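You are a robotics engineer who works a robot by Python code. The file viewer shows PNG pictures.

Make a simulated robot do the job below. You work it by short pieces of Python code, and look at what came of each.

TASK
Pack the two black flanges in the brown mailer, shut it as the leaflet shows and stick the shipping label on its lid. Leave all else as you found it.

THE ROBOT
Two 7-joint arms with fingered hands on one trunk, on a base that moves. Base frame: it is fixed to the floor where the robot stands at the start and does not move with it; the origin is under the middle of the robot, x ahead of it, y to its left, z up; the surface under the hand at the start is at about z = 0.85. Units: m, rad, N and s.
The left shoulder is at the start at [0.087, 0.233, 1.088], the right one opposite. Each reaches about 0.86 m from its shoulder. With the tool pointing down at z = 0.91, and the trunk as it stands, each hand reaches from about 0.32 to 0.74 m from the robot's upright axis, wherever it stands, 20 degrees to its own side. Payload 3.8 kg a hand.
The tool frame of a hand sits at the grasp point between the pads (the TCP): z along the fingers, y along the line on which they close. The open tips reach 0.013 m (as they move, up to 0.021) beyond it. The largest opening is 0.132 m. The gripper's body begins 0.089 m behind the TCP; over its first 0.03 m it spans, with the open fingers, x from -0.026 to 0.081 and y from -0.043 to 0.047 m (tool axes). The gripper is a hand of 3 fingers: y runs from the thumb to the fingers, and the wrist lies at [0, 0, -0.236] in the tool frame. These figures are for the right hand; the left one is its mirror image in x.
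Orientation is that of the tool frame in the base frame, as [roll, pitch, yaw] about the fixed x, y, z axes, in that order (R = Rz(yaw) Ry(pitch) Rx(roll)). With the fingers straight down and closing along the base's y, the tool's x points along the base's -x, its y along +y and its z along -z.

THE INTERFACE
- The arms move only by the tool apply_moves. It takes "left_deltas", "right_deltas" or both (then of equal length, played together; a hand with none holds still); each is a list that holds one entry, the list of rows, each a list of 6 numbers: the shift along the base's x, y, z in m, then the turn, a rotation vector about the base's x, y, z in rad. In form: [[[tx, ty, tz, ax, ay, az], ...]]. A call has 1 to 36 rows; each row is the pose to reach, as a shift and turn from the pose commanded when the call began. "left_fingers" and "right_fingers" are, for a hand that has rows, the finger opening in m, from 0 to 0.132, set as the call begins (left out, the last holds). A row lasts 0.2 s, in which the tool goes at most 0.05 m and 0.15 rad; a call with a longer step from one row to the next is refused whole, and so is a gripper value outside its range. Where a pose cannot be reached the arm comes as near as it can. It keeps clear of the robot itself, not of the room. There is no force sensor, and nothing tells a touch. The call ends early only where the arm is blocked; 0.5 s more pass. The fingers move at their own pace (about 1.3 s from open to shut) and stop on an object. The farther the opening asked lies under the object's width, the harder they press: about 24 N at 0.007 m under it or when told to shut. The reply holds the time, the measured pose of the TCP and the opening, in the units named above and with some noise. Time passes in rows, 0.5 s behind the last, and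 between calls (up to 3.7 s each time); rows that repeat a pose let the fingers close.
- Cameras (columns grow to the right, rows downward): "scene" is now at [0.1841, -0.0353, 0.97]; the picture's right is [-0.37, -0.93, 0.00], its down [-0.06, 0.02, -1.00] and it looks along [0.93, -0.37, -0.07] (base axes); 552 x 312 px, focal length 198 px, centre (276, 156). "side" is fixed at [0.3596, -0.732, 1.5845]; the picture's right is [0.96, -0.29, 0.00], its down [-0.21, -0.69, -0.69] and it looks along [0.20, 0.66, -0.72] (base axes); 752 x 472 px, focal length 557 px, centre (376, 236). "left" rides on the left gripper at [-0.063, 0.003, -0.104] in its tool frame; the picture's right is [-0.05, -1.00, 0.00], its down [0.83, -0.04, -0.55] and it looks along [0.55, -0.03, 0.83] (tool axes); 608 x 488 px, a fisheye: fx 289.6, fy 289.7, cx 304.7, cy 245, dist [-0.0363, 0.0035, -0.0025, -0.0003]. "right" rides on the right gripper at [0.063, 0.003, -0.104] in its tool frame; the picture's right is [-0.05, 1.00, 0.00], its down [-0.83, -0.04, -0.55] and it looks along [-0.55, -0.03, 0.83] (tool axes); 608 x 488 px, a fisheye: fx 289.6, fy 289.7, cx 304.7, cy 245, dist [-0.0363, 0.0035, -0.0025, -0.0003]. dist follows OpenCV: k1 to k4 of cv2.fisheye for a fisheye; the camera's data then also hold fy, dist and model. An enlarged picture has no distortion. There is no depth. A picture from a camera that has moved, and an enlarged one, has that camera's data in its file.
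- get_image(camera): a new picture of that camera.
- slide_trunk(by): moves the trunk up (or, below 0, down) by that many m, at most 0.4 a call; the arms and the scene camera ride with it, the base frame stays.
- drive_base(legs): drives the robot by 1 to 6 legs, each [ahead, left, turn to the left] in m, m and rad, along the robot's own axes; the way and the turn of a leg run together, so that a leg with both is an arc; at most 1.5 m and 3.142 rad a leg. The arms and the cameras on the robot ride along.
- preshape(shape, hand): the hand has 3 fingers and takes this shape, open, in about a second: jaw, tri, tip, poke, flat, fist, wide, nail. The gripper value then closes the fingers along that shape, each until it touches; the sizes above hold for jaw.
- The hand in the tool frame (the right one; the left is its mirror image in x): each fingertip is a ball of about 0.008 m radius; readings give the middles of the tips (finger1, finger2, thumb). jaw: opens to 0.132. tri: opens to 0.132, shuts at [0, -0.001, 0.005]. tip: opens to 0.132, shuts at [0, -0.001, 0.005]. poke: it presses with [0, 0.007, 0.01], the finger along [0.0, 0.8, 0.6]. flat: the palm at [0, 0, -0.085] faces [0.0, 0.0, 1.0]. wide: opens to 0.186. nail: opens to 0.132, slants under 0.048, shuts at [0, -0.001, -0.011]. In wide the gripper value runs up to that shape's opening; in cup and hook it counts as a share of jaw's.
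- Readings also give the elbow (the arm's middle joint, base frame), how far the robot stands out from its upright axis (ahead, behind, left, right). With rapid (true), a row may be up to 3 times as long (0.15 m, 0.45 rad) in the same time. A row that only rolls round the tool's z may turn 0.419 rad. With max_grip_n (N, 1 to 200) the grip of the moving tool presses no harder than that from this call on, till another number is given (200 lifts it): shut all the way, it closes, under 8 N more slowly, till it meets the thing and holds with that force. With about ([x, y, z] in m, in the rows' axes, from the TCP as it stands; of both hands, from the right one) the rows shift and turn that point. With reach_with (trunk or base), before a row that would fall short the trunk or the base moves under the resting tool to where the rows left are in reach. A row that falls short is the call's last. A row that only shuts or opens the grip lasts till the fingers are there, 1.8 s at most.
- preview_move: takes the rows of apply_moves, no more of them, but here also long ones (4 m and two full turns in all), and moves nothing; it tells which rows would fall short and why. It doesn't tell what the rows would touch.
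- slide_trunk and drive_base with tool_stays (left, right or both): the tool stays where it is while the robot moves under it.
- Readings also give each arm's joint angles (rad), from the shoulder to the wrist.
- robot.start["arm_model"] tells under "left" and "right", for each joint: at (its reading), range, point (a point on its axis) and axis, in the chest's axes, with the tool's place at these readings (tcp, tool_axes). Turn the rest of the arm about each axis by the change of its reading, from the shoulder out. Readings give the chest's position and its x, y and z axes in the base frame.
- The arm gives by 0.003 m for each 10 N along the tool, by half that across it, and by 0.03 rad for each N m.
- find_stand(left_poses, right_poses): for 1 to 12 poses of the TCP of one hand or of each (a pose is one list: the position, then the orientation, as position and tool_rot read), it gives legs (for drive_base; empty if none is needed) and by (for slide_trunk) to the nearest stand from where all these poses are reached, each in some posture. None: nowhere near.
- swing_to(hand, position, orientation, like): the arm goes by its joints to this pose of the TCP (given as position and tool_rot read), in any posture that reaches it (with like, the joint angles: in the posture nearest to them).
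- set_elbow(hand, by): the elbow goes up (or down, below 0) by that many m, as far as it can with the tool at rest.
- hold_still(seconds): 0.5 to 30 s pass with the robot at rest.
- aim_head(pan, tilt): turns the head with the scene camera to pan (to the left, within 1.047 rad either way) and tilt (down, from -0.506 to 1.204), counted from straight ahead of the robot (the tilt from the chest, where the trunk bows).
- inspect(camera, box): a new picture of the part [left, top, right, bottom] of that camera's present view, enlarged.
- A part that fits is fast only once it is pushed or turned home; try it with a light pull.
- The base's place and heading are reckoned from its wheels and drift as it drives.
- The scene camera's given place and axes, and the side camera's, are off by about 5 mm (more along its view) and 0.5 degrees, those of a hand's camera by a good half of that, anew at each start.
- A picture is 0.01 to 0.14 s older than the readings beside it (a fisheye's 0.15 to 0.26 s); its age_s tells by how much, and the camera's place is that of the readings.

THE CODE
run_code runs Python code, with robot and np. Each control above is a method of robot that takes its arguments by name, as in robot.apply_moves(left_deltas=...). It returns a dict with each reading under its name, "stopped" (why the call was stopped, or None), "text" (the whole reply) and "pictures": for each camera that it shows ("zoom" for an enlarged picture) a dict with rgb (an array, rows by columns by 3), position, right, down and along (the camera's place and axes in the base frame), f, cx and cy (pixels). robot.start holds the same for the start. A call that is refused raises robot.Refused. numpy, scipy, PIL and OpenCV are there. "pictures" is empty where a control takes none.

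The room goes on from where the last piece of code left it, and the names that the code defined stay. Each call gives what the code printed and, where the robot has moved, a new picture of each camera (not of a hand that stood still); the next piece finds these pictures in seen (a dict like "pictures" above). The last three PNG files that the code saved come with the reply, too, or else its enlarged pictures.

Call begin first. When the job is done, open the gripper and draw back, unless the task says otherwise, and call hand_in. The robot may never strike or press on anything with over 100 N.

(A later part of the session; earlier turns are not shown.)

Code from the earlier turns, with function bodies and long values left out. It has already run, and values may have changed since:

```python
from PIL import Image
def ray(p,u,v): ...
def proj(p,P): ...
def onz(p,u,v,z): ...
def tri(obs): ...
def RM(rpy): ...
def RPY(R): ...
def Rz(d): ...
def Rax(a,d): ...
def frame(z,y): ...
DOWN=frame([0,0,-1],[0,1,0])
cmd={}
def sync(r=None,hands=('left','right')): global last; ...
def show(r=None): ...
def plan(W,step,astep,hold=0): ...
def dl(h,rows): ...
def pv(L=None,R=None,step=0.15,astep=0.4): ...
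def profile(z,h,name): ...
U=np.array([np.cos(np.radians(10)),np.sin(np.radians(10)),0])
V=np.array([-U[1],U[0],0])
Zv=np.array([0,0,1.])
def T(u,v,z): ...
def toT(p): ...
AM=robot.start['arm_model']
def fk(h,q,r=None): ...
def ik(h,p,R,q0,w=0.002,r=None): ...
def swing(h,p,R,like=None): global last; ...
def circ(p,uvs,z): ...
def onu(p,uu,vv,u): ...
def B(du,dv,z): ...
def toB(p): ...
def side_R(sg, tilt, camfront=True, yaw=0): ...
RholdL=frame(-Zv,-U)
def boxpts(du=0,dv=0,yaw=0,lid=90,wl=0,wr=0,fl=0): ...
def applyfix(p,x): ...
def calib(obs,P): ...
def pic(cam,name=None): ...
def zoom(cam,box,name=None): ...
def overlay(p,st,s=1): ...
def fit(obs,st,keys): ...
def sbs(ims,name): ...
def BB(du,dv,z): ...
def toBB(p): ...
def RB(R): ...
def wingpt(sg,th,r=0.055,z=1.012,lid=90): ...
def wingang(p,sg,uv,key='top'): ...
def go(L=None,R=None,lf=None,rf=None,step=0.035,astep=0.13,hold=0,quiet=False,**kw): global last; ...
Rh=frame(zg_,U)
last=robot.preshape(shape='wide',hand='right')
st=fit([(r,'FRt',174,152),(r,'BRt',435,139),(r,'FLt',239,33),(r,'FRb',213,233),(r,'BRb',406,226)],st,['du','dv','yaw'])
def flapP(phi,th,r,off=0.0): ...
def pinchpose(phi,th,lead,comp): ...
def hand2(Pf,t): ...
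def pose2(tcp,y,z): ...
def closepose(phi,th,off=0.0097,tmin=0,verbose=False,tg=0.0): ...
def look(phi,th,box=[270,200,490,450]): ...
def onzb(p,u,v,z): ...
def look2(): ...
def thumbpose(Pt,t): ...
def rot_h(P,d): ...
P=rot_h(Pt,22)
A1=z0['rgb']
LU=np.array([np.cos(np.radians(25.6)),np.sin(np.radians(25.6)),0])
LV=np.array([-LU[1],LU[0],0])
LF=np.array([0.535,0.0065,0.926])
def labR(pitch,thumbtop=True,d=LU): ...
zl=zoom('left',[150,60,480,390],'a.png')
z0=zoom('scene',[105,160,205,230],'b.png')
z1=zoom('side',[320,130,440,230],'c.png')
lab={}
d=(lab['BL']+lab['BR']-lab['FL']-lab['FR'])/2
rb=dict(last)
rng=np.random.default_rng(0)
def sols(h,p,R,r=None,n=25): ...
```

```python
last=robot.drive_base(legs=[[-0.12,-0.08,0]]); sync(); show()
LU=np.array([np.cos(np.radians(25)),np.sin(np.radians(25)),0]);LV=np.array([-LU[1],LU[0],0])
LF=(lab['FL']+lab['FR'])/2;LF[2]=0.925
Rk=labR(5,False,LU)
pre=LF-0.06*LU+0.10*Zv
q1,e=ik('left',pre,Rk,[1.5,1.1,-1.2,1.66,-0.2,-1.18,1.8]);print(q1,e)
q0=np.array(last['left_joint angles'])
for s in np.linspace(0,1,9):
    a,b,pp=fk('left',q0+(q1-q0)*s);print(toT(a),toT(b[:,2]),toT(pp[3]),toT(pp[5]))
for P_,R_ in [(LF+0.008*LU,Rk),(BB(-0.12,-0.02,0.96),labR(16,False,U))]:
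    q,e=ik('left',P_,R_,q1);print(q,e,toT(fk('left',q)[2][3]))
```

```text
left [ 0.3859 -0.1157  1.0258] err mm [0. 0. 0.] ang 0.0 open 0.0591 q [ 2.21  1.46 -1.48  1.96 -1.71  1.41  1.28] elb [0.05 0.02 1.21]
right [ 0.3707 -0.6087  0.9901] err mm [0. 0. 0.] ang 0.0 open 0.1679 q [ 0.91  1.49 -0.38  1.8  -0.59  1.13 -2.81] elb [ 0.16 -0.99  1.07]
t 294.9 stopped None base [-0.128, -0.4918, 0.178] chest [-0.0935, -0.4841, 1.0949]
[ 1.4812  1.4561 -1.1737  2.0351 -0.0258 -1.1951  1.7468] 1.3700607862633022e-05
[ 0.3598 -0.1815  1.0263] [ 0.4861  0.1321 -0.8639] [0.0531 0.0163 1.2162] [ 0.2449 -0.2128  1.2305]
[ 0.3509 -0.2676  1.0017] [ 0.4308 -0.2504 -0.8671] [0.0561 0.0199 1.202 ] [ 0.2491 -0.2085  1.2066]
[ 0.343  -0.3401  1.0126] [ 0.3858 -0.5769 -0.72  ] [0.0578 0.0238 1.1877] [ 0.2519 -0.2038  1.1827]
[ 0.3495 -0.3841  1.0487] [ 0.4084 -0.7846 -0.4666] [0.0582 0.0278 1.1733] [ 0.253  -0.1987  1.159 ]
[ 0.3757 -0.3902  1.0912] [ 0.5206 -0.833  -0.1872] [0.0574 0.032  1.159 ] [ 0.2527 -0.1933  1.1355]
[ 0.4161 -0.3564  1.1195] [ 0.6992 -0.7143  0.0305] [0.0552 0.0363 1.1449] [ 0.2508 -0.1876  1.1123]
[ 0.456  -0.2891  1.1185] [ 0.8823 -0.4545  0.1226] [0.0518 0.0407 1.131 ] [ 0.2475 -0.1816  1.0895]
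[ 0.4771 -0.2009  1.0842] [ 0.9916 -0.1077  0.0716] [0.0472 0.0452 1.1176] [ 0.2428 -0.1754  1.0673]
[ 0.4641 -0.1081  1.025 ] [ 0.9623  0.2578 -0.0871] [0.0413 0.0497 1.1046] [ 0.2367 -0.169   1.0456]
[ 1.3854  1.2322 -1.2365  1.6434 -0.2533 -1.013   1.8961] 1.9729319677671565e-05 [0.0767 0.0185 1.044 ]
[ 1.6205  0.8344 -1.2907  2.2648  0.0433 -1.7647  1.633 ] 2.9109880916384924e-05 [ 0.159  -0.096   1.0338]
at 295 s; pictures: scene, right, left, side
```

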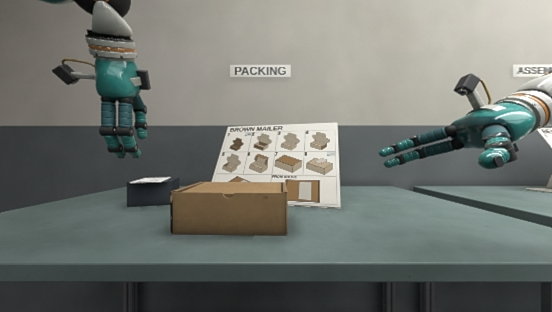

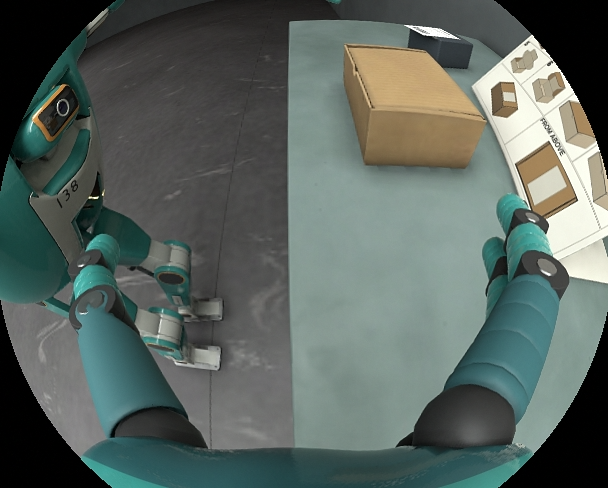

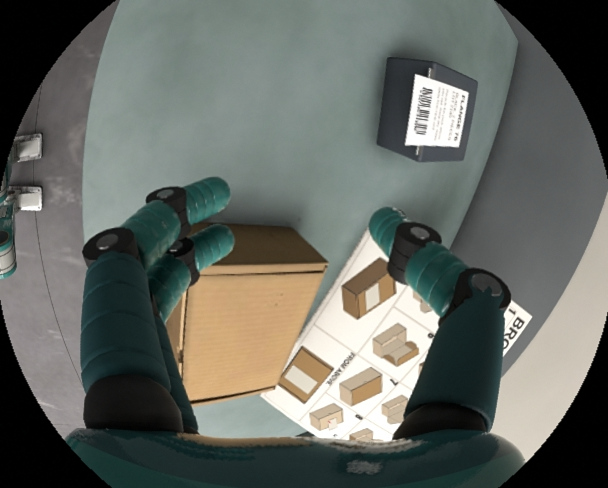

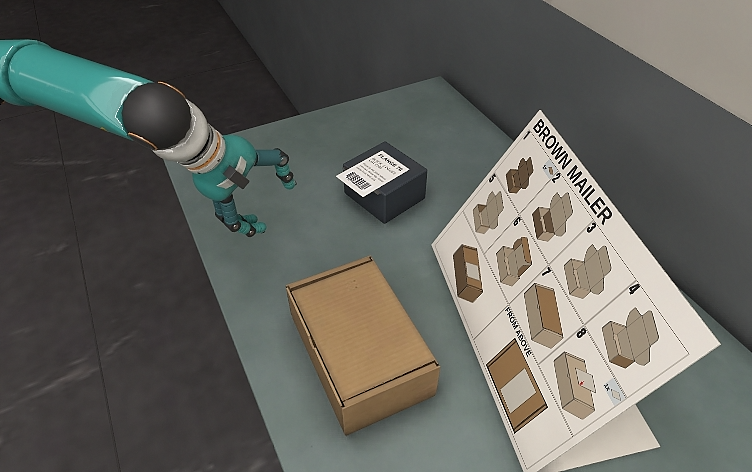

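```python
go(L=[(cmd['left'][0]+0.06*Zv+0.05*V,None)],lf=0.035,quiet=True)
q0=np.array(last['left_joint angles'])
pre=LF-0.06*LU+0.13*Zv
q1,e=ik('left',pre,Rk,q1)
qm=(q0+q1)/2;pm,Rm,_=fk('left',qm);print(toT(pm),min(fk('left',q0+(q1-q0)*s)[0][2] for s in np.linspace(0,1,20)))
swing('left',pm,Rm,qm)
swing('left',pre,Rk,q1)
pv(L=[(LF-0.05*LU,Rk),(LF+0.008*LU,Rk),(LF+0.06*Zv-0.03*LU,Rk),(BB(-0.12,-0.02,1.0),labR(10,False,U)),(BB(-0.12,-0.02,0.96),labR(16,False,U))])
go(L=[(LF-0.05*LU+0.03*Zv,Rk)],step=0.025,hold=1)
zl1=zoom('left',[200,80,420,300],'a.png')
go(L=[(LF-0.03*LU,Rk)],step=0.015,hold=1)
zl2=zoom('left',[200,80,420,300],'b.png')
z1=zoom('side',[290,130,440,230],'c.png')
```

```text
[ 0.3925 -0.3604  1.1478] 1.0549981624628895
left [ 0.4486 -0.2879  1.1477] err mm [-0.6 -1.2 -0.1] ang 0.2 open 0.0346 q [ 1.89  1.52 -1.27  1.95 -0.8   0.15  1.4 ] elb [0.04 0.04 1.17]
right [ 0.3709 -0.6086  0.9897] err mm [ 0.2  0.1 -0.4] ang 0.0 open 0.1679 q [ 0.91  1.49 -0.38  1.8  -0.59  1.13 -2.81] elb [ 0.15 -0.99  1.07]
t 299.0 stopped None base [-0.1283, -0.4921, 0.178] chest [-0.0927, -0.4839, 1.0942]
left [ 0.4757 -0.0249  1.0541] err mm [-0.1  1.  -0.9] ang 0.2 open 0.0342 q [ 1.49  1.48 -1.08  2.05  0.06 -1.2   1.66] elb [0.03 0.05 1.11]
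right [ 0.371  -0.6087  0.9898] err mm [ 0.3  0.  -0.3] ang 0.0 open 0.1679 q [ 0.91  1.5  -0.37  1.8  -0.58  1.13 -2.81] elb [ 0.15 -0.99  1.07]
t 301.4 stopped None base [-0.1283, -0.4921, 0.178] chest [-0.0935, -0.4834, 1.0932]
every row is in reach
left fingertips at the last pose, as now bent (base frame): [[0.431, -0.336, 0.983], [0.427, -0.312, 0.983], [0.414, -0.326, 0.934]]
left [ 0.4841 -0.0211  0.9543] err mm [-0.8  0.6 -0.7] ang 0.2 open 0.0342 q [ 1.3   1.35 -1.12  1.94 -0.2  -1.17  1.8 ] elb [0.04 0.05 1.05]
right [ 0.371  -0.6085  0.9898] err mm [ 0.3  0.2 -0.3] ang 0.0 open 0.1679 q [ 0.91  1.5  -0.37  1.8  -0.58  1.13 -2.81] elb [ 0.15 -0.99  1.07]
t 302.7 stopped None base [-0.1283, -0.4921, 0.178] chest [-0.0936, -0.4832, 1.0932]
left [ 0.5029 -0.0142  0.9242] err mm [-0.1 -1.  -0.8] ang 0.2 open 0.0342 q [ 1.29  1.28 -1.15  1.81 -0.26 -1.11  1.85] elb [0.05 0.04 1.04]
right [ 0.3708 -0.6086  0.9898] err mm [ 0.1  0.1 -0.3] ang 0.0 open 0.1679 q [ 0.91  1.5  -0.37  1.8  -0.58  1.13 -2.81] elb [ 0.15 -0.99  1.07]
t 303.8 stopped None base [-0.1283, -0.4921, 0.178] chest [-0.0938, -0.4833, 1.0933]
at 304 s; pictures: scene, left, side, a.png, b.png, c.png
```

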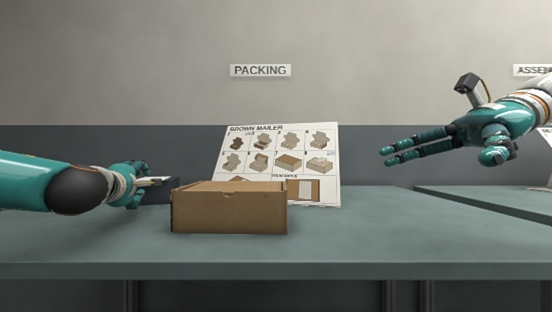

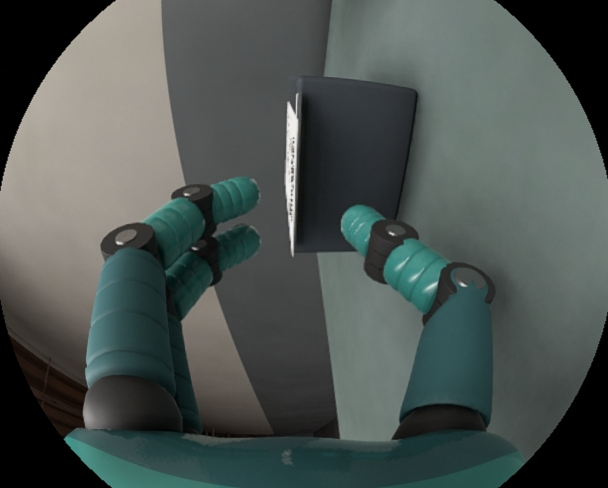

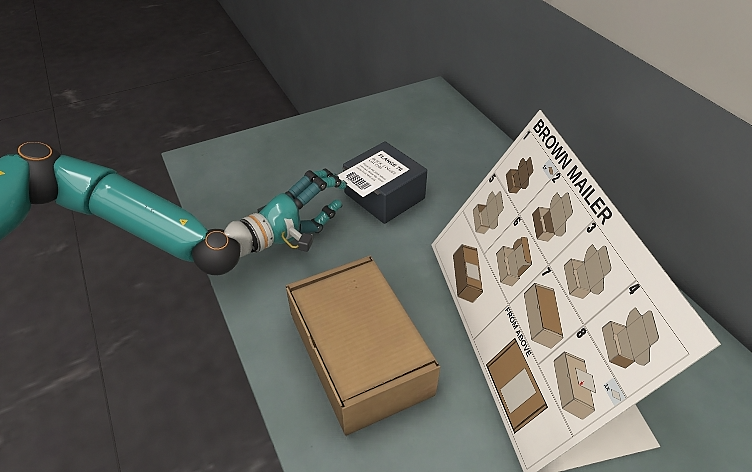

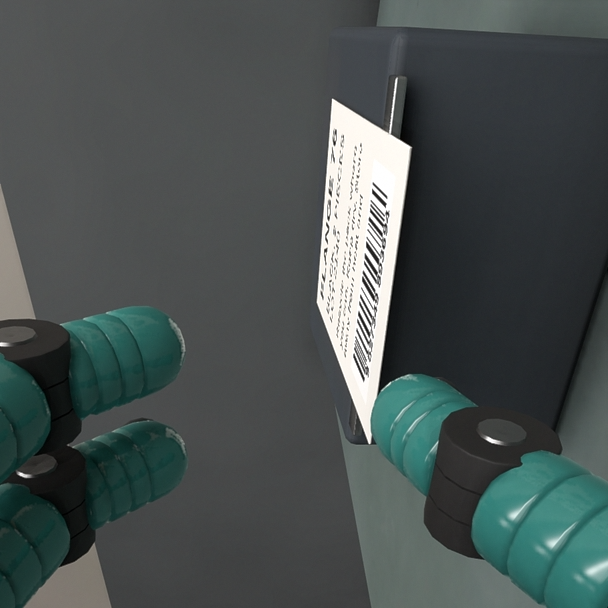

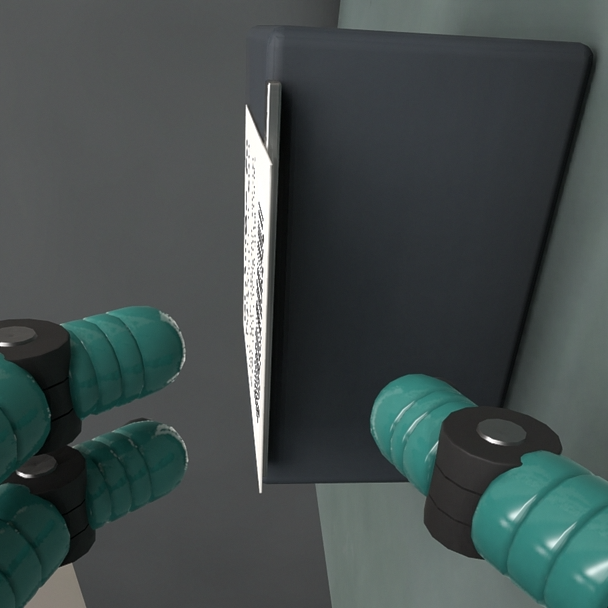

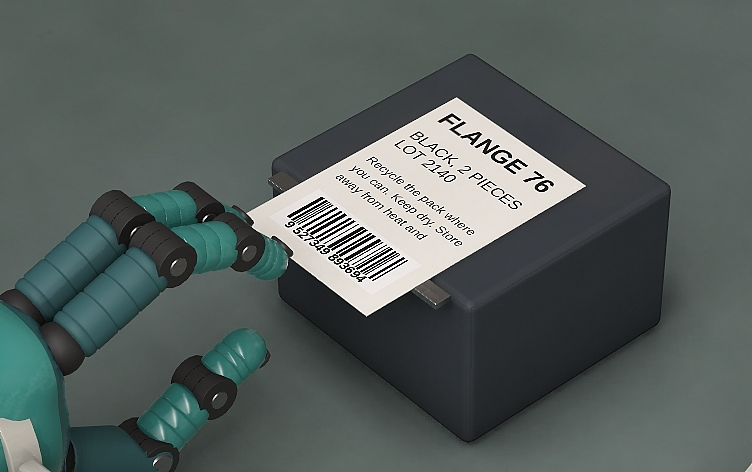

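```python
def tips(h):
    p=np.array(last[h+'_position']);R=RM(last[h+'_tool_rot']);return np.array([p+R@np.array(t) for t in last[h+'_fingertips']])
def tool(h,P): return RM(last[h+'_tool_rot']).T@(P-np.array(last[h+'_position']))
print('tips in hand cam',proj(zl2,tips('left')),'side',proj(z1,tips('left')))
for k,o in dict(FR=[(zl1,411,147),(zl2,272,164)],FL=[(zl1,371,443),(zl2,261,493)],BR=[(zl1,332,99),(zl2,246,105)],FRs=[(zl1,411,147),(zl2,272,164),(z1,367,316)],BRs=[(zl1,332,99),(zl2,246,105),(z1,586,186)]).items():
    P,e=tri(o);print(k,P,tool('left',P),e)
for zz in (0.925,):
    print([tool('left',onz(z1,*uv,zz)) for uv in [(367,316),(586,186),(456,97),(238,217)]])
```

```text
tips in hand cam [[149.9739 352.0475]
 [158.0766 465.8209]
 [426.7607 426.0251]] side [[268.9025 258.67  ]
 [225.8441 227.5018]
 [241.9289 352.5314]]
FR [ 0.5466 -0.038   0.9263] [-0.04    0.0049  0.0292] [array([ 0. , -0.1]), array([0. , 0.2])]
FL [0.5125 0.027  0.9267] [0.0333 0.0047 0.0258] [array([0.2, 0.5]), array([-0.2, -0.5])]
BR [0.6488 0.0101 0.9271] [-0.0395  0.0156  0.1417] [array([0. , 0.4]), array([-0. , -0.5])]
FRs [ 0.5469 -0.0378  0.9263] [-0.04    0.0049  0.0296] [array([-0. , -0.2]), array([0.3, 0. ]), array([-0.1, -0.3])]
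BRs [0.6485 0.0096 0.9269] [-0.0398  0.0153  0.1412] [array([ 0.8, -0.4]), array([ 0.6, -1.4]), array([-0.9, -1.7])]
[array([-0.039 ,  0.0037,  0.0306]), array([-0.0391,  0.0136,  0.1426]), array([0.0359, 0.0133, 0.1424]), array([0.0364, 0.0033, 0.0303])]
at 304 s; pictures: none, as the robot has not moved
```

```python
E=np.array(last['left_position'])+RM(last['left_tool_rot'])@np.array([-0.002,0.0045,0.0295]);print(E)
pk=E+0.006*LU;pk[2]=0.9274
go(L=[(pk,Rk)],step=0.008,hold=1,quiet=True)
go(L=[(None,None)],lf=0.012,hold=3);print(tips('left'))
zl2=zoom('left',[220,130,400,310],'b.png')
z1=zoom('side',[300,140,420,220],'c.png')
```

```text
[ 0.5308 -0.0035  0.9261]
left [ 0.5361 -0.0008  0.9267] err mm [-0.1  0.1 -0.7] ang 0.2 open 0.0113 q [ 1.33  1.22 -1.16  1.66 -0.26 -1.02  1.84] elb [0.07 0.03 1.04]
right [ 0.3707 -0.6093  0.9894] err mm [ 0.  -0.6 -0.7] ang 0.0 open 0.1679 q [ 0.91  1.49 -0.38  1.8  -0.59  1.13 -2.81] elb [ 0.16 -0.98  1.07]
t 307.4 stopped None base [-0.1283, -0.4921, 0.178] chest [-0.0934, -0.4845, 1.0961]
[[ 0.547  -0.0088  0.9403]
 [ 0.5371  0.0123  0.9404]
 [ 0.538   0.0011  0.911 ]]
at 307 s; pictures: scene, left, side, b.png, c.png
```

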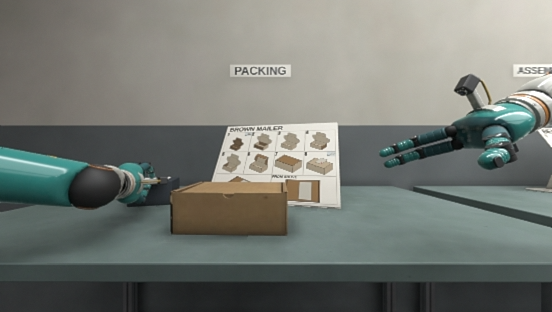

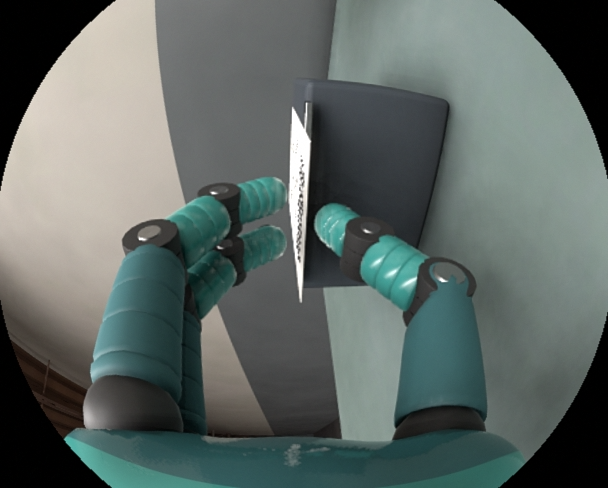

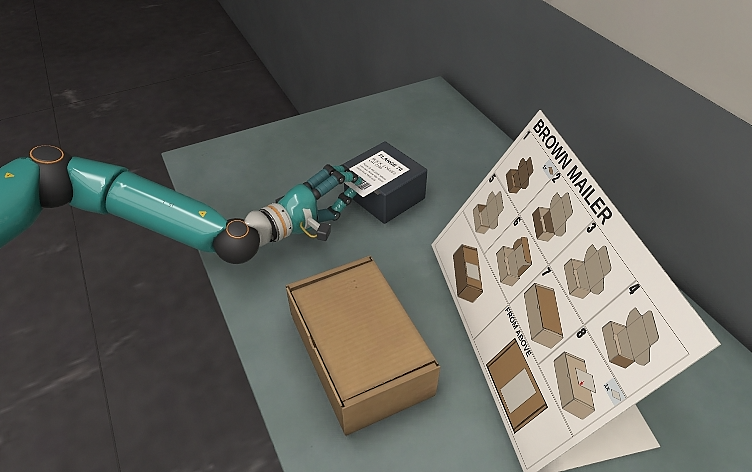

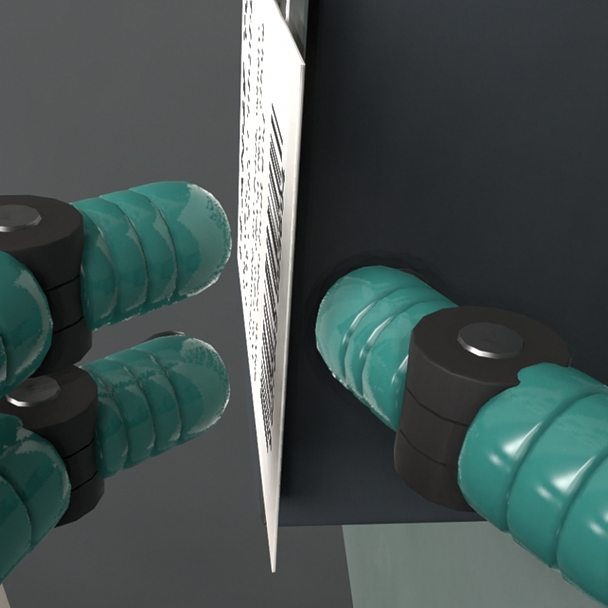

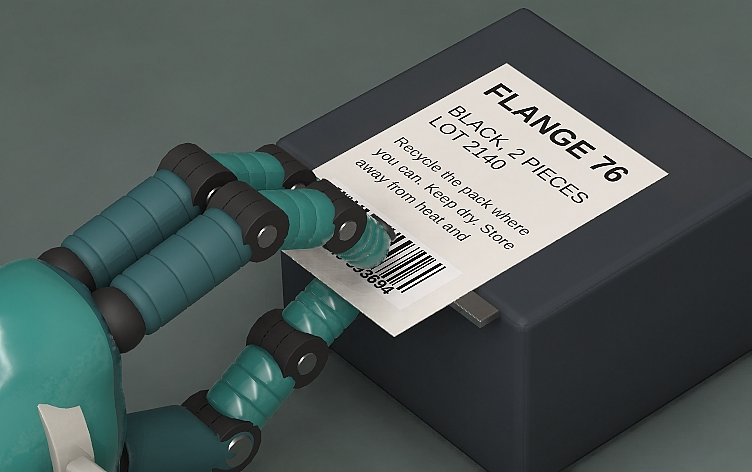

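```python
pk=pk+0.0015*LU+0.0005*Zv
go(L=[(pk,Rk)],quiet=True)
go(L=[(None,None)],lf=0.0,hold=4,max_grip_n=10);print(last['left_fingertips'])
za=zoom('side',[300,140,440,230],'a.png')
go(L=[(pk-0.012*LU+0.005*Zv,Rk)],step=0.003,hold=1);print(last['left_fingertips'])
zl2=zoom('left',[220,100,400,310],'b.png')
z1=zoom('side',[300,140,440,230],'c.png')
```

```text
left [ 0.5377 -0.0008  0.9284] err mm [ 0.2 -0.5  0.5] ang 0.2 open 0.0001 q [ 1.34  1.22 -1.15  1.65 -0.26 -1.01  1.84] elb [0.07 0.03 1.04]
right [ 0.3707 -0.6093  0.9894] err mm [ 0.  -0.6 -0.7] ang 0.0 open 0.1679 q [ 0.91  1.49 -0.38  1.8  -0.59  1.13 -2.81] elb [ 0.16 -0.98  1.07]
t 309.6 stopped None base [-0.1283, -0.4921, 0.178] chest [-0.0934, -0.4845, 1.0961]
[[-0.0123, 0.0063, 0.0053], [0.0116, 0.0072, 0.0042], [0.0003, -0.007, 0.0032]]
left [ 0.526  -0.0058  0.932 ] err mm [-0.7 -0.4 -0.9] ang 0.2 open 0.0001 q [ 1.32  1.24 -1.14  1.71 -0.25 -1.04  1.83] elb [0.06 0.04 1.04]
right [ 0.3707 -0.6093  0.9894] err mm [ 0.  -0.6 -0.7] ang 0.0 open 0.1679 q [ 0.91  1.49 -0.38  1.8  -0.59  1.13 -2.81] elb [ 0.16 -0.98  1.07]
t 311.1 stopped None base [-0.1283, -0.4921, 0.178] chest [-0.0934, -0.4845, 1.0961]
[[-0.0123, 0.0063, 0.0053], [0.0116, 0.0072, 0.0042], [0.0003, -0.007, 0.0032]]
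at 311 s; pictures: scene, left, side, a.png, b.png, c.png
```

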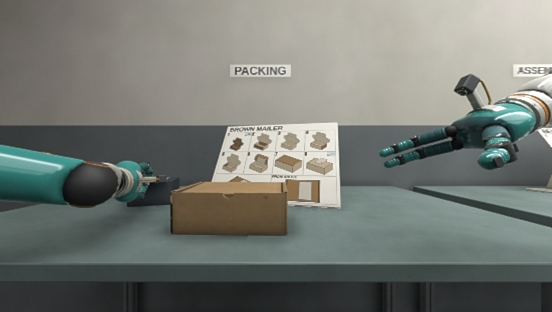

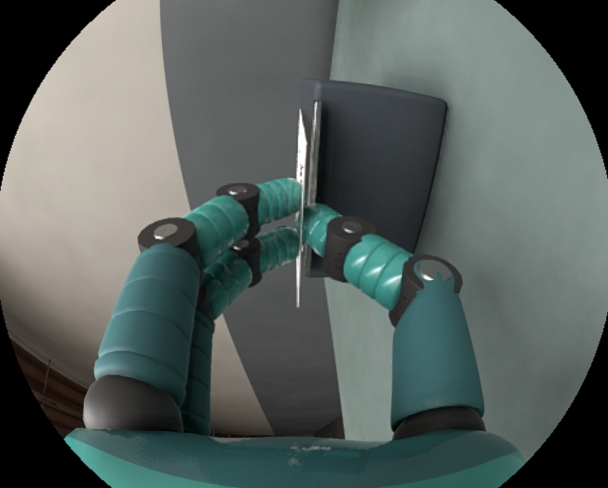

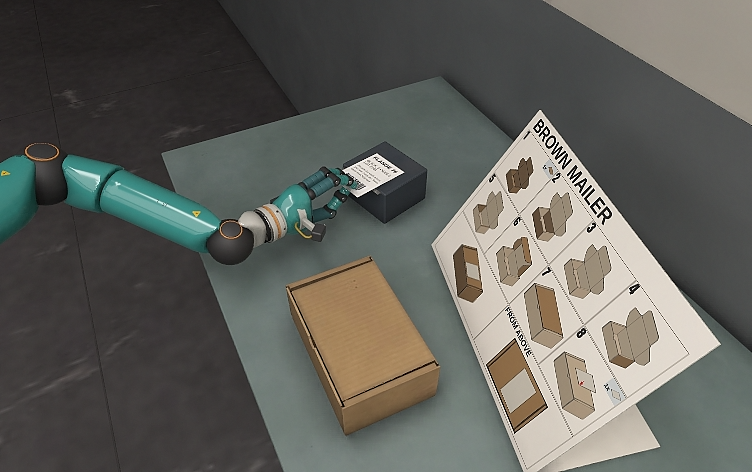

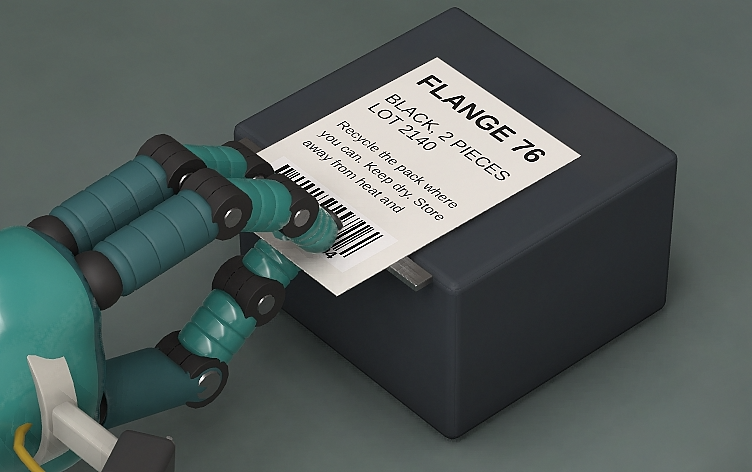

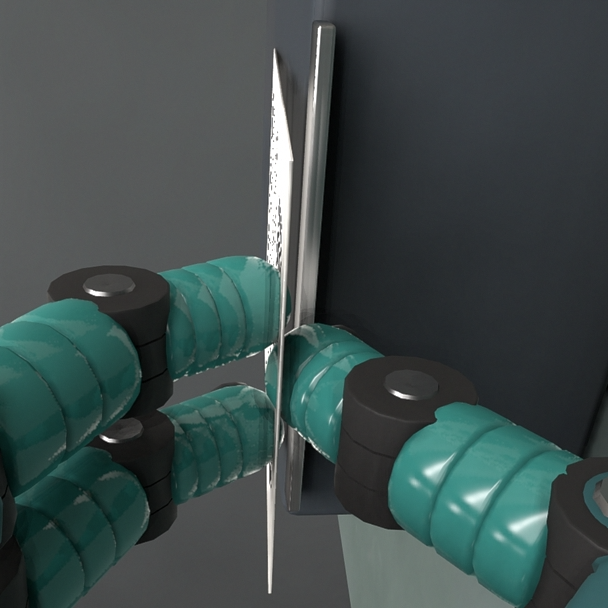

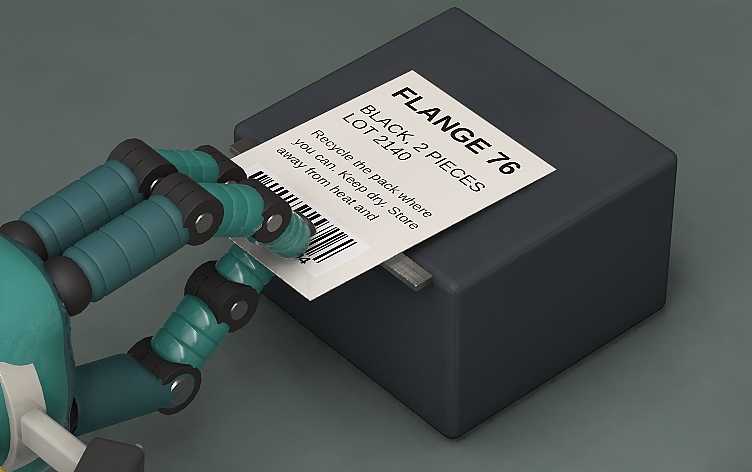

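```python
go(L=[(pk-0.03*LU+0.025*Zv,Rk),(pk-0.05*LU+0.075*Zv,Rk)],step=0.01,hold=3)
zl2=zoom('left',[220,90,400,320],'b.png')
z1=zoom('side',[280,110,420,210],'c.png')
c=proj(pic('scene'),cmd['left'][0])[0]
z0=zoom('scene',[c[0]-40,c[1]-30,c[0]+70,c[1]+35],'a.png')
```

```text
left [ 0.492  -0.0207  1.0014] err mm [-0.2  0.7 -1.5] ang 0.2 open 0.0001 q [ 1.39  1.38 -1.1   1.95 -0.08 -1.16  1.72] elb [0.04 0.05 1.08]
right [ 0.3707 -0.6093  0.9894] err mm [ 0.  -0.6 -0.7] ang 0.0 open 0.1679 q [ 0.91  1.49 -0.38  1.8  -0.59  1.13 -2.81] elb [ 0.16 -0.98  1.07]
t 313.6 stopped None base [-0.1283, -0.4921, 0.178] chest [-0.0934, -0.4845, 1.096]
at 314 s; pictures: scene, left, side, b.png, c.png, a.png
```

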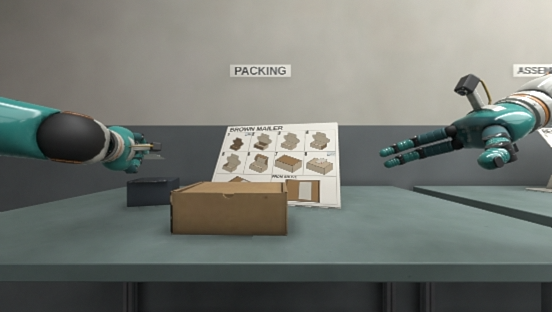

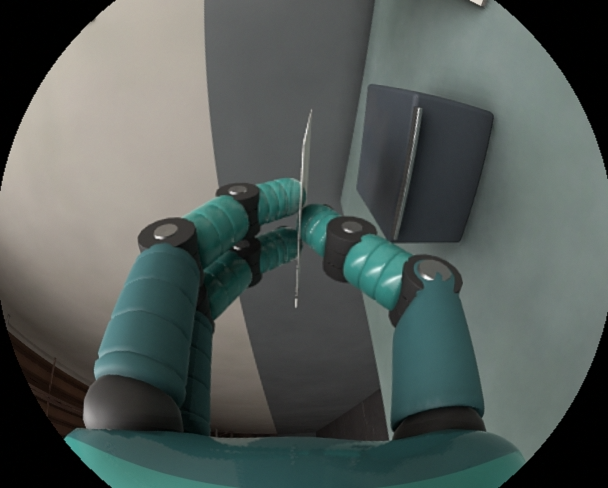

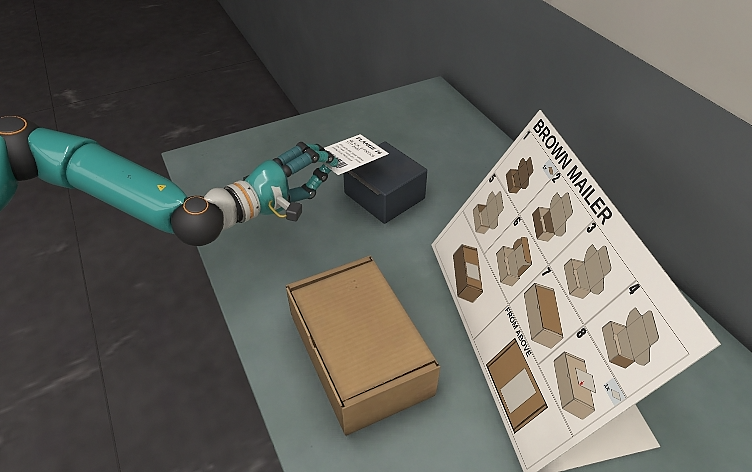

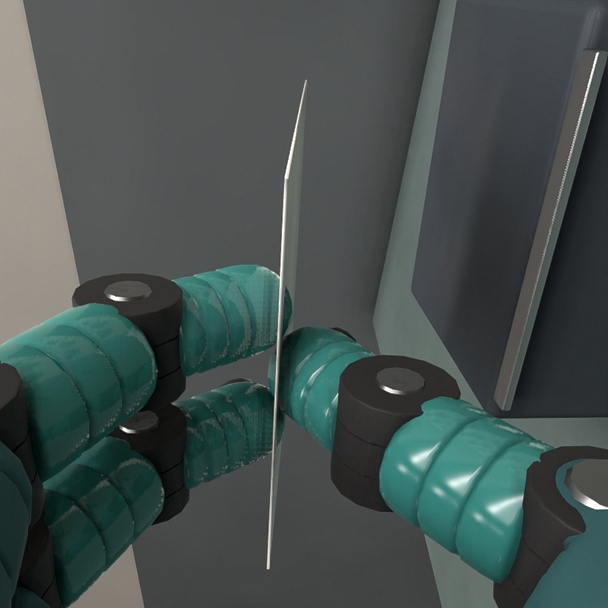

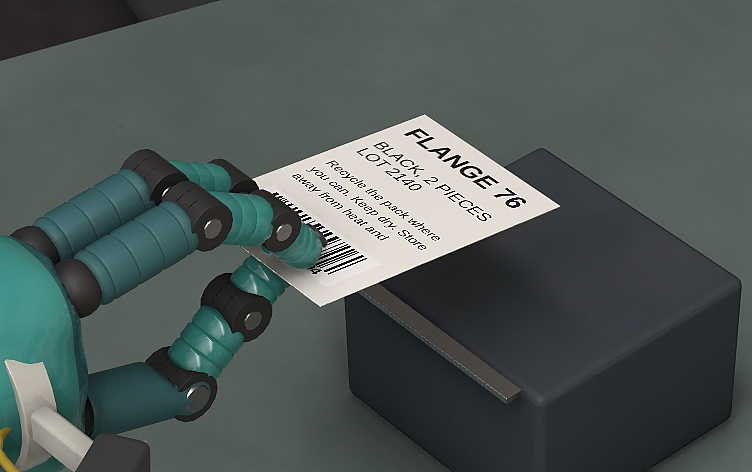

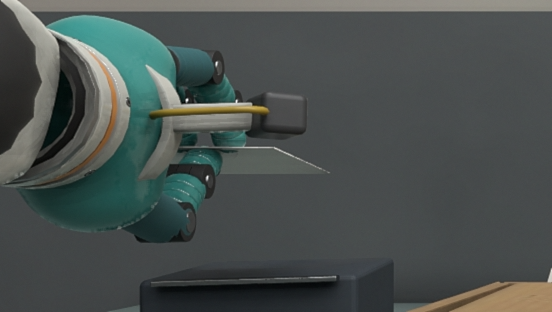

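```python
for k,o in dict(FR=[(zl2,287,179),(z1,320,306),(z0,275,147)],BR=[(zl2,306,80),(z1,560,207),(z0,330,174)],BL=[(z1,425,115),(z0,214,173)]).items():
    P,e=tri(o[:2]);print(k,P,tool('left',P),e)
Rw=frame(V*np.sin(np.radians(40))+U*0.45-Zv*np.cos(np.radians(40)),-Zv)
print(toT(Rw[:,0]),toT(Rw[:,1]),toT(Rw[:,2]))
r=zoom('right',[320,20,520,200],'a.png');b=zoom('side',[270,240,460,450],'b.png')
Image.fromarray(overlay(r,{**st,'lid':0,'fl':90})).save('a.png');Image.fromarray(overlay(b,{**st,'lid':0,'fl':90})).save('b.png')
s=zoom('scene',[160,165,310,250]);Image.fromarray(overlay(s,{**st,'lid':0,'fl':90},2)).save('c.png')
```

```text
FR [ 0.5003 -0.0596  1.0059] [-0.0388  0.0038 -0.0093] [array([ 2.5, -3.1]), array([-1. , -1.4])]
BR [ 0.6004 -0.0128  0.9908] [-0.0386 -0.0014  0.1021] [array([ 2.8, -3.1]), array([-1.5, -2.8])]
BL [0.57   0.0519 0.9895] [ 0.0329 -0.0031  0.102 ] [array([3.7, 3.6]), array([-3.1, -1.9])]
[ 0.8192 -0.5735  0.    ] [-0.4006 -0.5723 -0.7155] [ 0.4104  0.5862 -0.6986]
at 314 s; pictures: a.png, b.png, c.png
```

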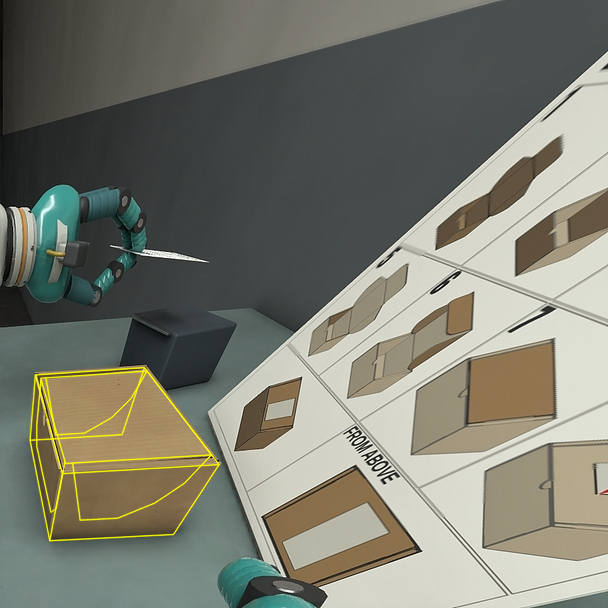

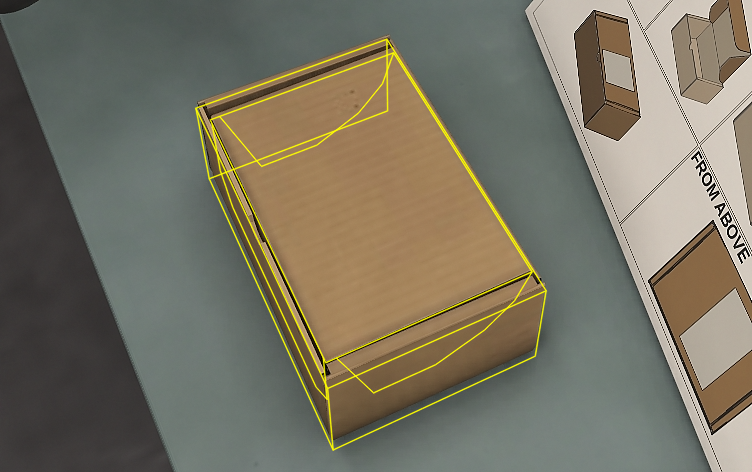

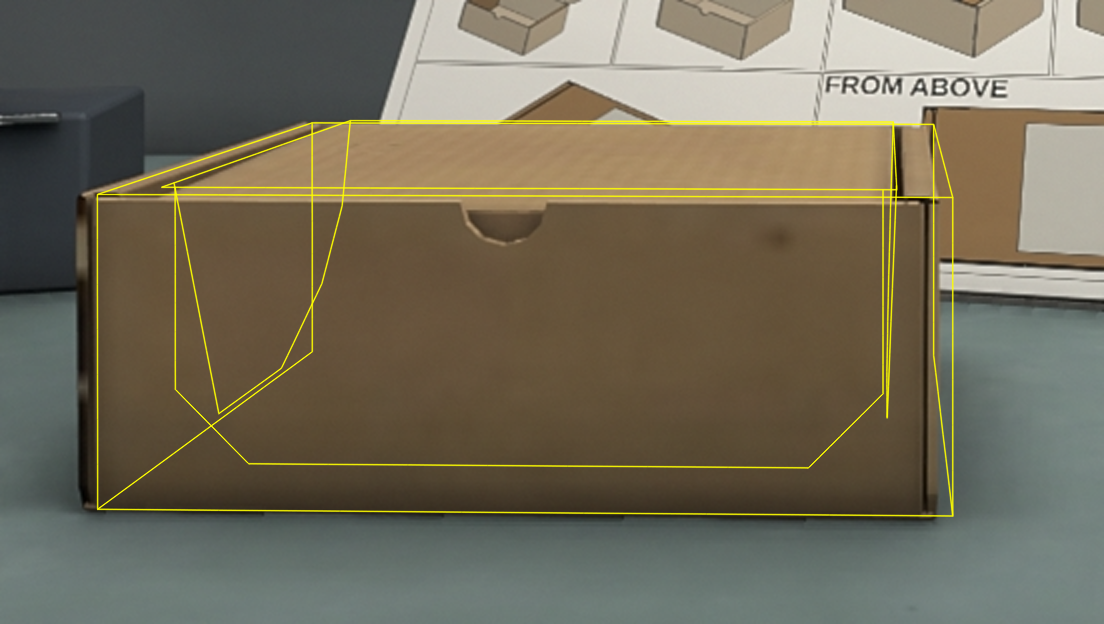

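```python
st.update(lid=0,fl=90)
st=fit([(b,'FLt',196,104),(b,'BLt',390,36),(b,'BRt',546,287),(b,'FRt',325,381),(b,'FRb',331,443),(s,'FLt',79,196),(s,'FRt',939,201),(r,'FRt',60,465),(r,'BRt',219,462),(r,'BLt',146,366),(r,'FLt',33,374)],st,['du','dv','yaw'])
last=robot.preshape(shape='jaw',hand='right')
Rpress=RB(Rax(V,-15)@side_R(-1,35,False))
def labpose(pitch,h,du=-0.0115,dv=-0.020):
    R=RB(labR(pitch,False,U));far=np.array([-0.001,-0.005,0.103])
    return BB(du,dv,0.932+h)-R@far,R
pv(R=[(BB(-0.10,-0.22,1.04),Rpress),(BB(-0.015,-0.08,1.0),Rpress),(BB(-0.012,-0.02,0.945),Rpress)])
pv(L=[labpose(8,0.06),labpose(16,0.025),labpose(16,0)])
go(R=[(BB(-0.10,-0.22,1.04),Rpress),(BB(-0.03,-0.15,1.01),Rpress)],rf=0.0,quiet=True)
go(L=[labpose(8,0.06),labpose(16,0.015)],step=0.025,astep=0.08,hold=2)
z1=zoom('side',[260,220,460,420],'a.png');zl2=zoom('left',[200,20,460,320],'b.png');zr=zoom('right',[130,60,430,360],'c.png')
```

```text
{'du': -0.0287, 'dv': -0.0369, 'yaw': 3.1417, 'lid': 0, 'wl': 91, 'wr': 92, 'fl': 90} [  -3.6   18.4   -3.6   13.9    4.2   16.6    4.8   23.5    4.4   22.3
   18.6  -36.4 -147.5  -40.4   -2.8   46.7    6.3   32.1  -15.4   16.7
  -16.7   20. ]
every row is in reach
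right fingertips at the last pose, as now bent (base frame): [[0.548, -0.404, 0.902], [0.526, -0.409, 0.896], [0.487, -0.292, 0.983]]
every row is in reach
left fingertips at the last pose, as now bent (base frame): [[0.426, -0.384, 0.97], [0.42, -0.361, 0.97], [0.418, -0.374, 0.958]]
left [ 0.4161 -0.3742  0.9806] err mm [-1.1 -0.1  0.4] ang 0.3 open 0.0001 q [ 1.61  0.6  -1.17  2.17  0.   -1.94  1.51] elb [ 0.2  -0.13  1.01]
right [ 0.5236 -0.4848  1.0083] err mm [-0.4 -1.1 -1.7] ang 0.2 open 0.0001 q [ 1.82  1.05 -0.99  1.32 -1.23  1.27 -1.03] elb [ 0.29 -0.82  1.12]
t 322.1 stopped None base [-0.1283, -0.4921, 0.178] chest [-0.0939, -0.4844, 1.0947]
at 322 s; pictures: scene, right, left, side, a.png, b.png, c.png
```

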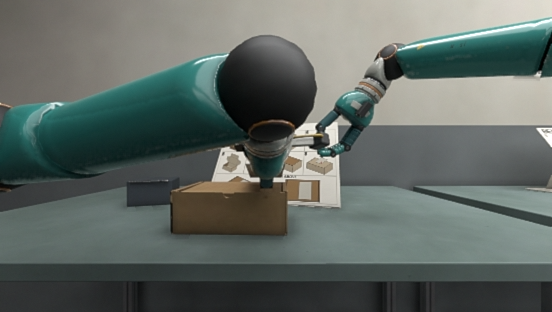

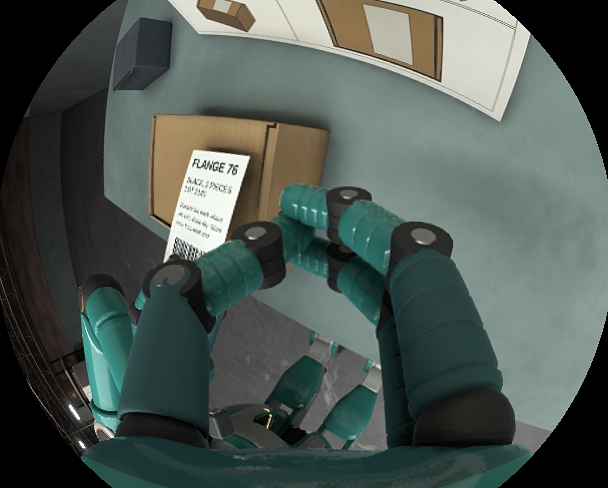

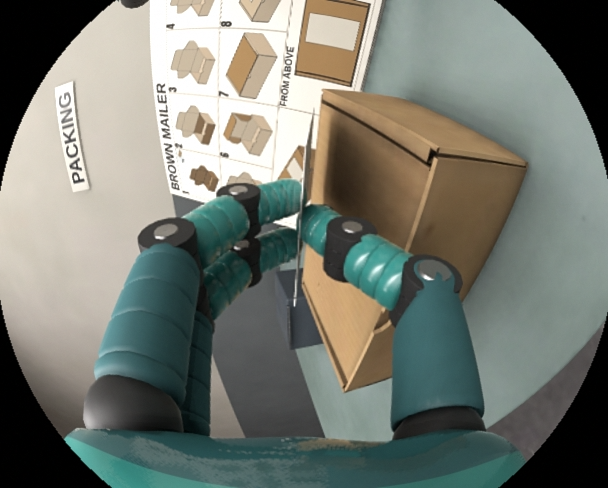

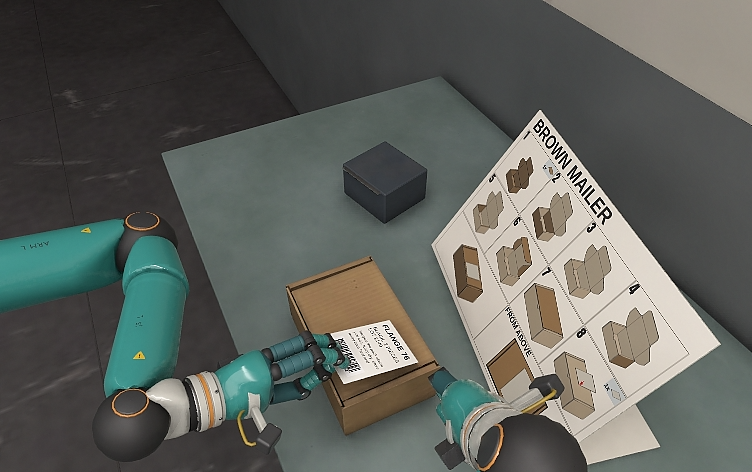

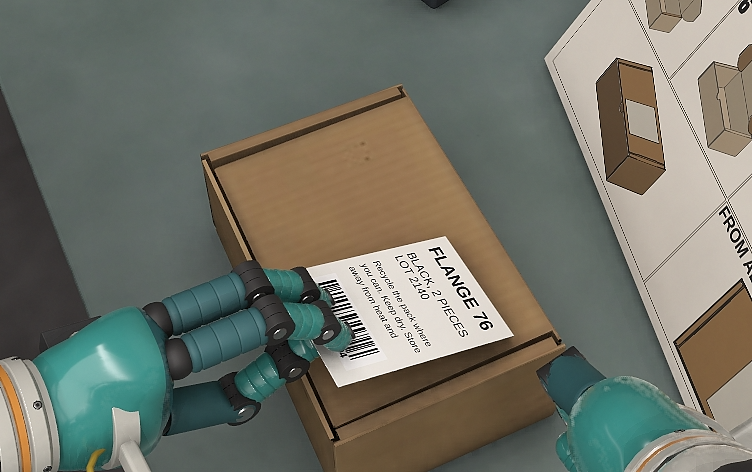

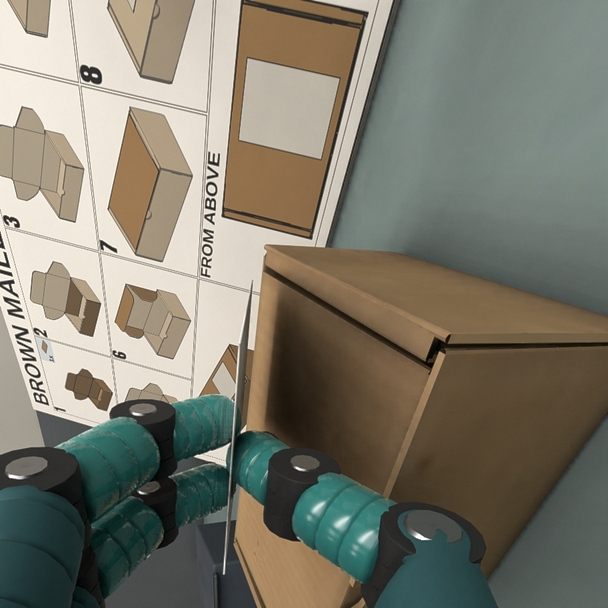

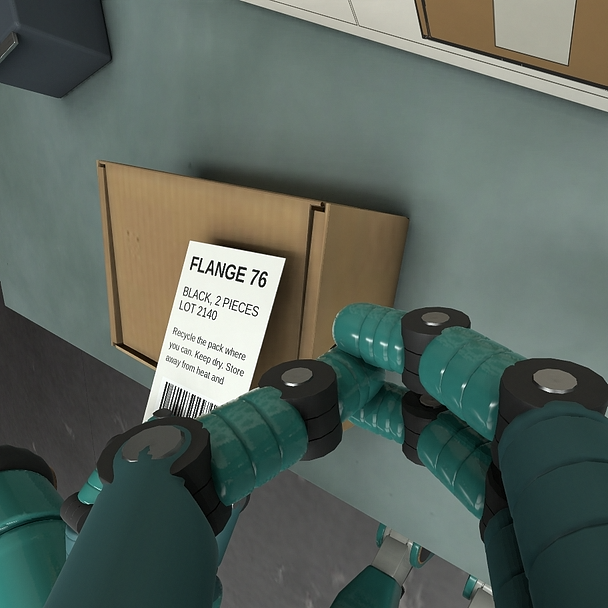

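```python
st.update(du=-0.008,dv=0.005,yaw=-1.5)
st=fit([(z1,'FLt',201,156),(z1,'BLt',402,85),(z1,'BRt',565,346),(z1,'FRt',333,446),(zl2,'BRt',264,245),(zl2,'FRt',450,334),(zr,'BLt',97,160),(zr,'BRt',329,202),(zr,'FLt',111,345)],st,['du','dv','yaw'])
for k,o in dict(BR=[(z1,514,337),(zr,286,258),(zl2,252,281)],BL=[(z1,445,236),(zr,190,240)],FR=[(z1,337,387),(zl2,243,346)]).items():
    P,e=tri(o);print(k,toBB(P),tool('left',P),e)
for k,o in dict(BR=[(z1,565,346),(zr,329,202),(zl2,264,245)],BL=[(z1,402,85),(zr,97,160)],FR=[(z1,333,446),(zl2,450,334)],FL=[(z1,201,156),(zr,111,345)]).items():
    P,e=tri(o);print('box',k,toBB(P),e)
```

```text
{'du': -0.0055, 'dv': 0.0025, 'yaw': -1.4164, 'lid': 0, 'wl': 91, 'wr': 92, 'fl': 90} [ 0.5  0.6  0.4  0.5  1.   1.4  1.5  1.7  3.   0.8 -4.5  0.4  3.4  2.1
  1.1  3.   3.7 -0.2]
BR [-0.0261 -0.0964  0.9479] [-0.0371 -0.0032  0.1069] [array([3.1, 1.8]), array([-1.7,  1.5]), array([0.4, 2.7])]
BL [-0.0308 -0.0174  0.946 ] [ 0.042  -0.0042  0.109 ] [array([ 0.2, -0.5]), array([0.4, 0.4])]
FR [-0.1329 -0.1028  0.9854] [-0.035   0.003  -0.0063] [array([2.3, 3.7]), array([-3.9,  8.7])]
box BR [ 0.0019 -0.1073  0.9338] [array([4.4, 2.6]), array([-2.5,  2.5]), array([0.2, 3.4])]
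box BL [0.0019 0.1105 0.9335] [array([ 1.1, -1.4]), array([1.2, 1.7])]
box FR [-0.1398 -0.1071  0.9339] [array([1.2, 5.1]), array([-8.5,  9.2])]
box FL [-0.138   0.1091  0.9354] [array([ 0.5, -1.2]), array([0.8, 0.7])]
at 322 s; pictures: none, as the robot has not moved
```

```python
def labpose(pitch,h,du=-0.0115,dv=-0.020,dy=0):
    R=Rz(dy)@RB(labR(pitch,False,U));far=np.array([0.001,-0.004,0.106])
    return BB(du,dv,0.9325+h)-R@far,R
Rpress=RB(Rax(V,-15)@side_R(-1,35,False))
go(L=[labpose(16.5,0.02),labpose(16.5,0.008)],R=[(BB(-0.02,-0.15,1.01),Rpress),(BB(-0.02,-0.15,1.01),Rpress)],step=0.012,hold=2)
z1=zoom('side',[260,220,460,420],'a.png');zl2=zoom('left',[200,20,460,320],'b.png');zr=zoom('right',[130,60,430,360],'c.png')
```

```text
left [ 0.4282 -0.3252  0.9742] err mm [ 0.7  0.2 -0.2] ang 0.3 open 0.0001 q [ 1.53  0.81 -1.13  2.24  0.04 -1.72  1.49] elb [ 0.16 -0.07  1.01]
right [ 0.5377 -0.4391  1.0098] err mm [-0.   0.2 -0.2] ang 0.3 open 0.0001 q [ 1.87  0.94 -1.03  1.25 -1.3   1.22 -0.92] elb [ 0.31 -0.79  1.13]
t 323.8 stopped None base [-0.1283, -0.4921, 0.178] chest [-0.0939, -0.4835, 1.0953]
at 324 s; pictures: scene, right, left, side, a.png, b.png, c.png
```

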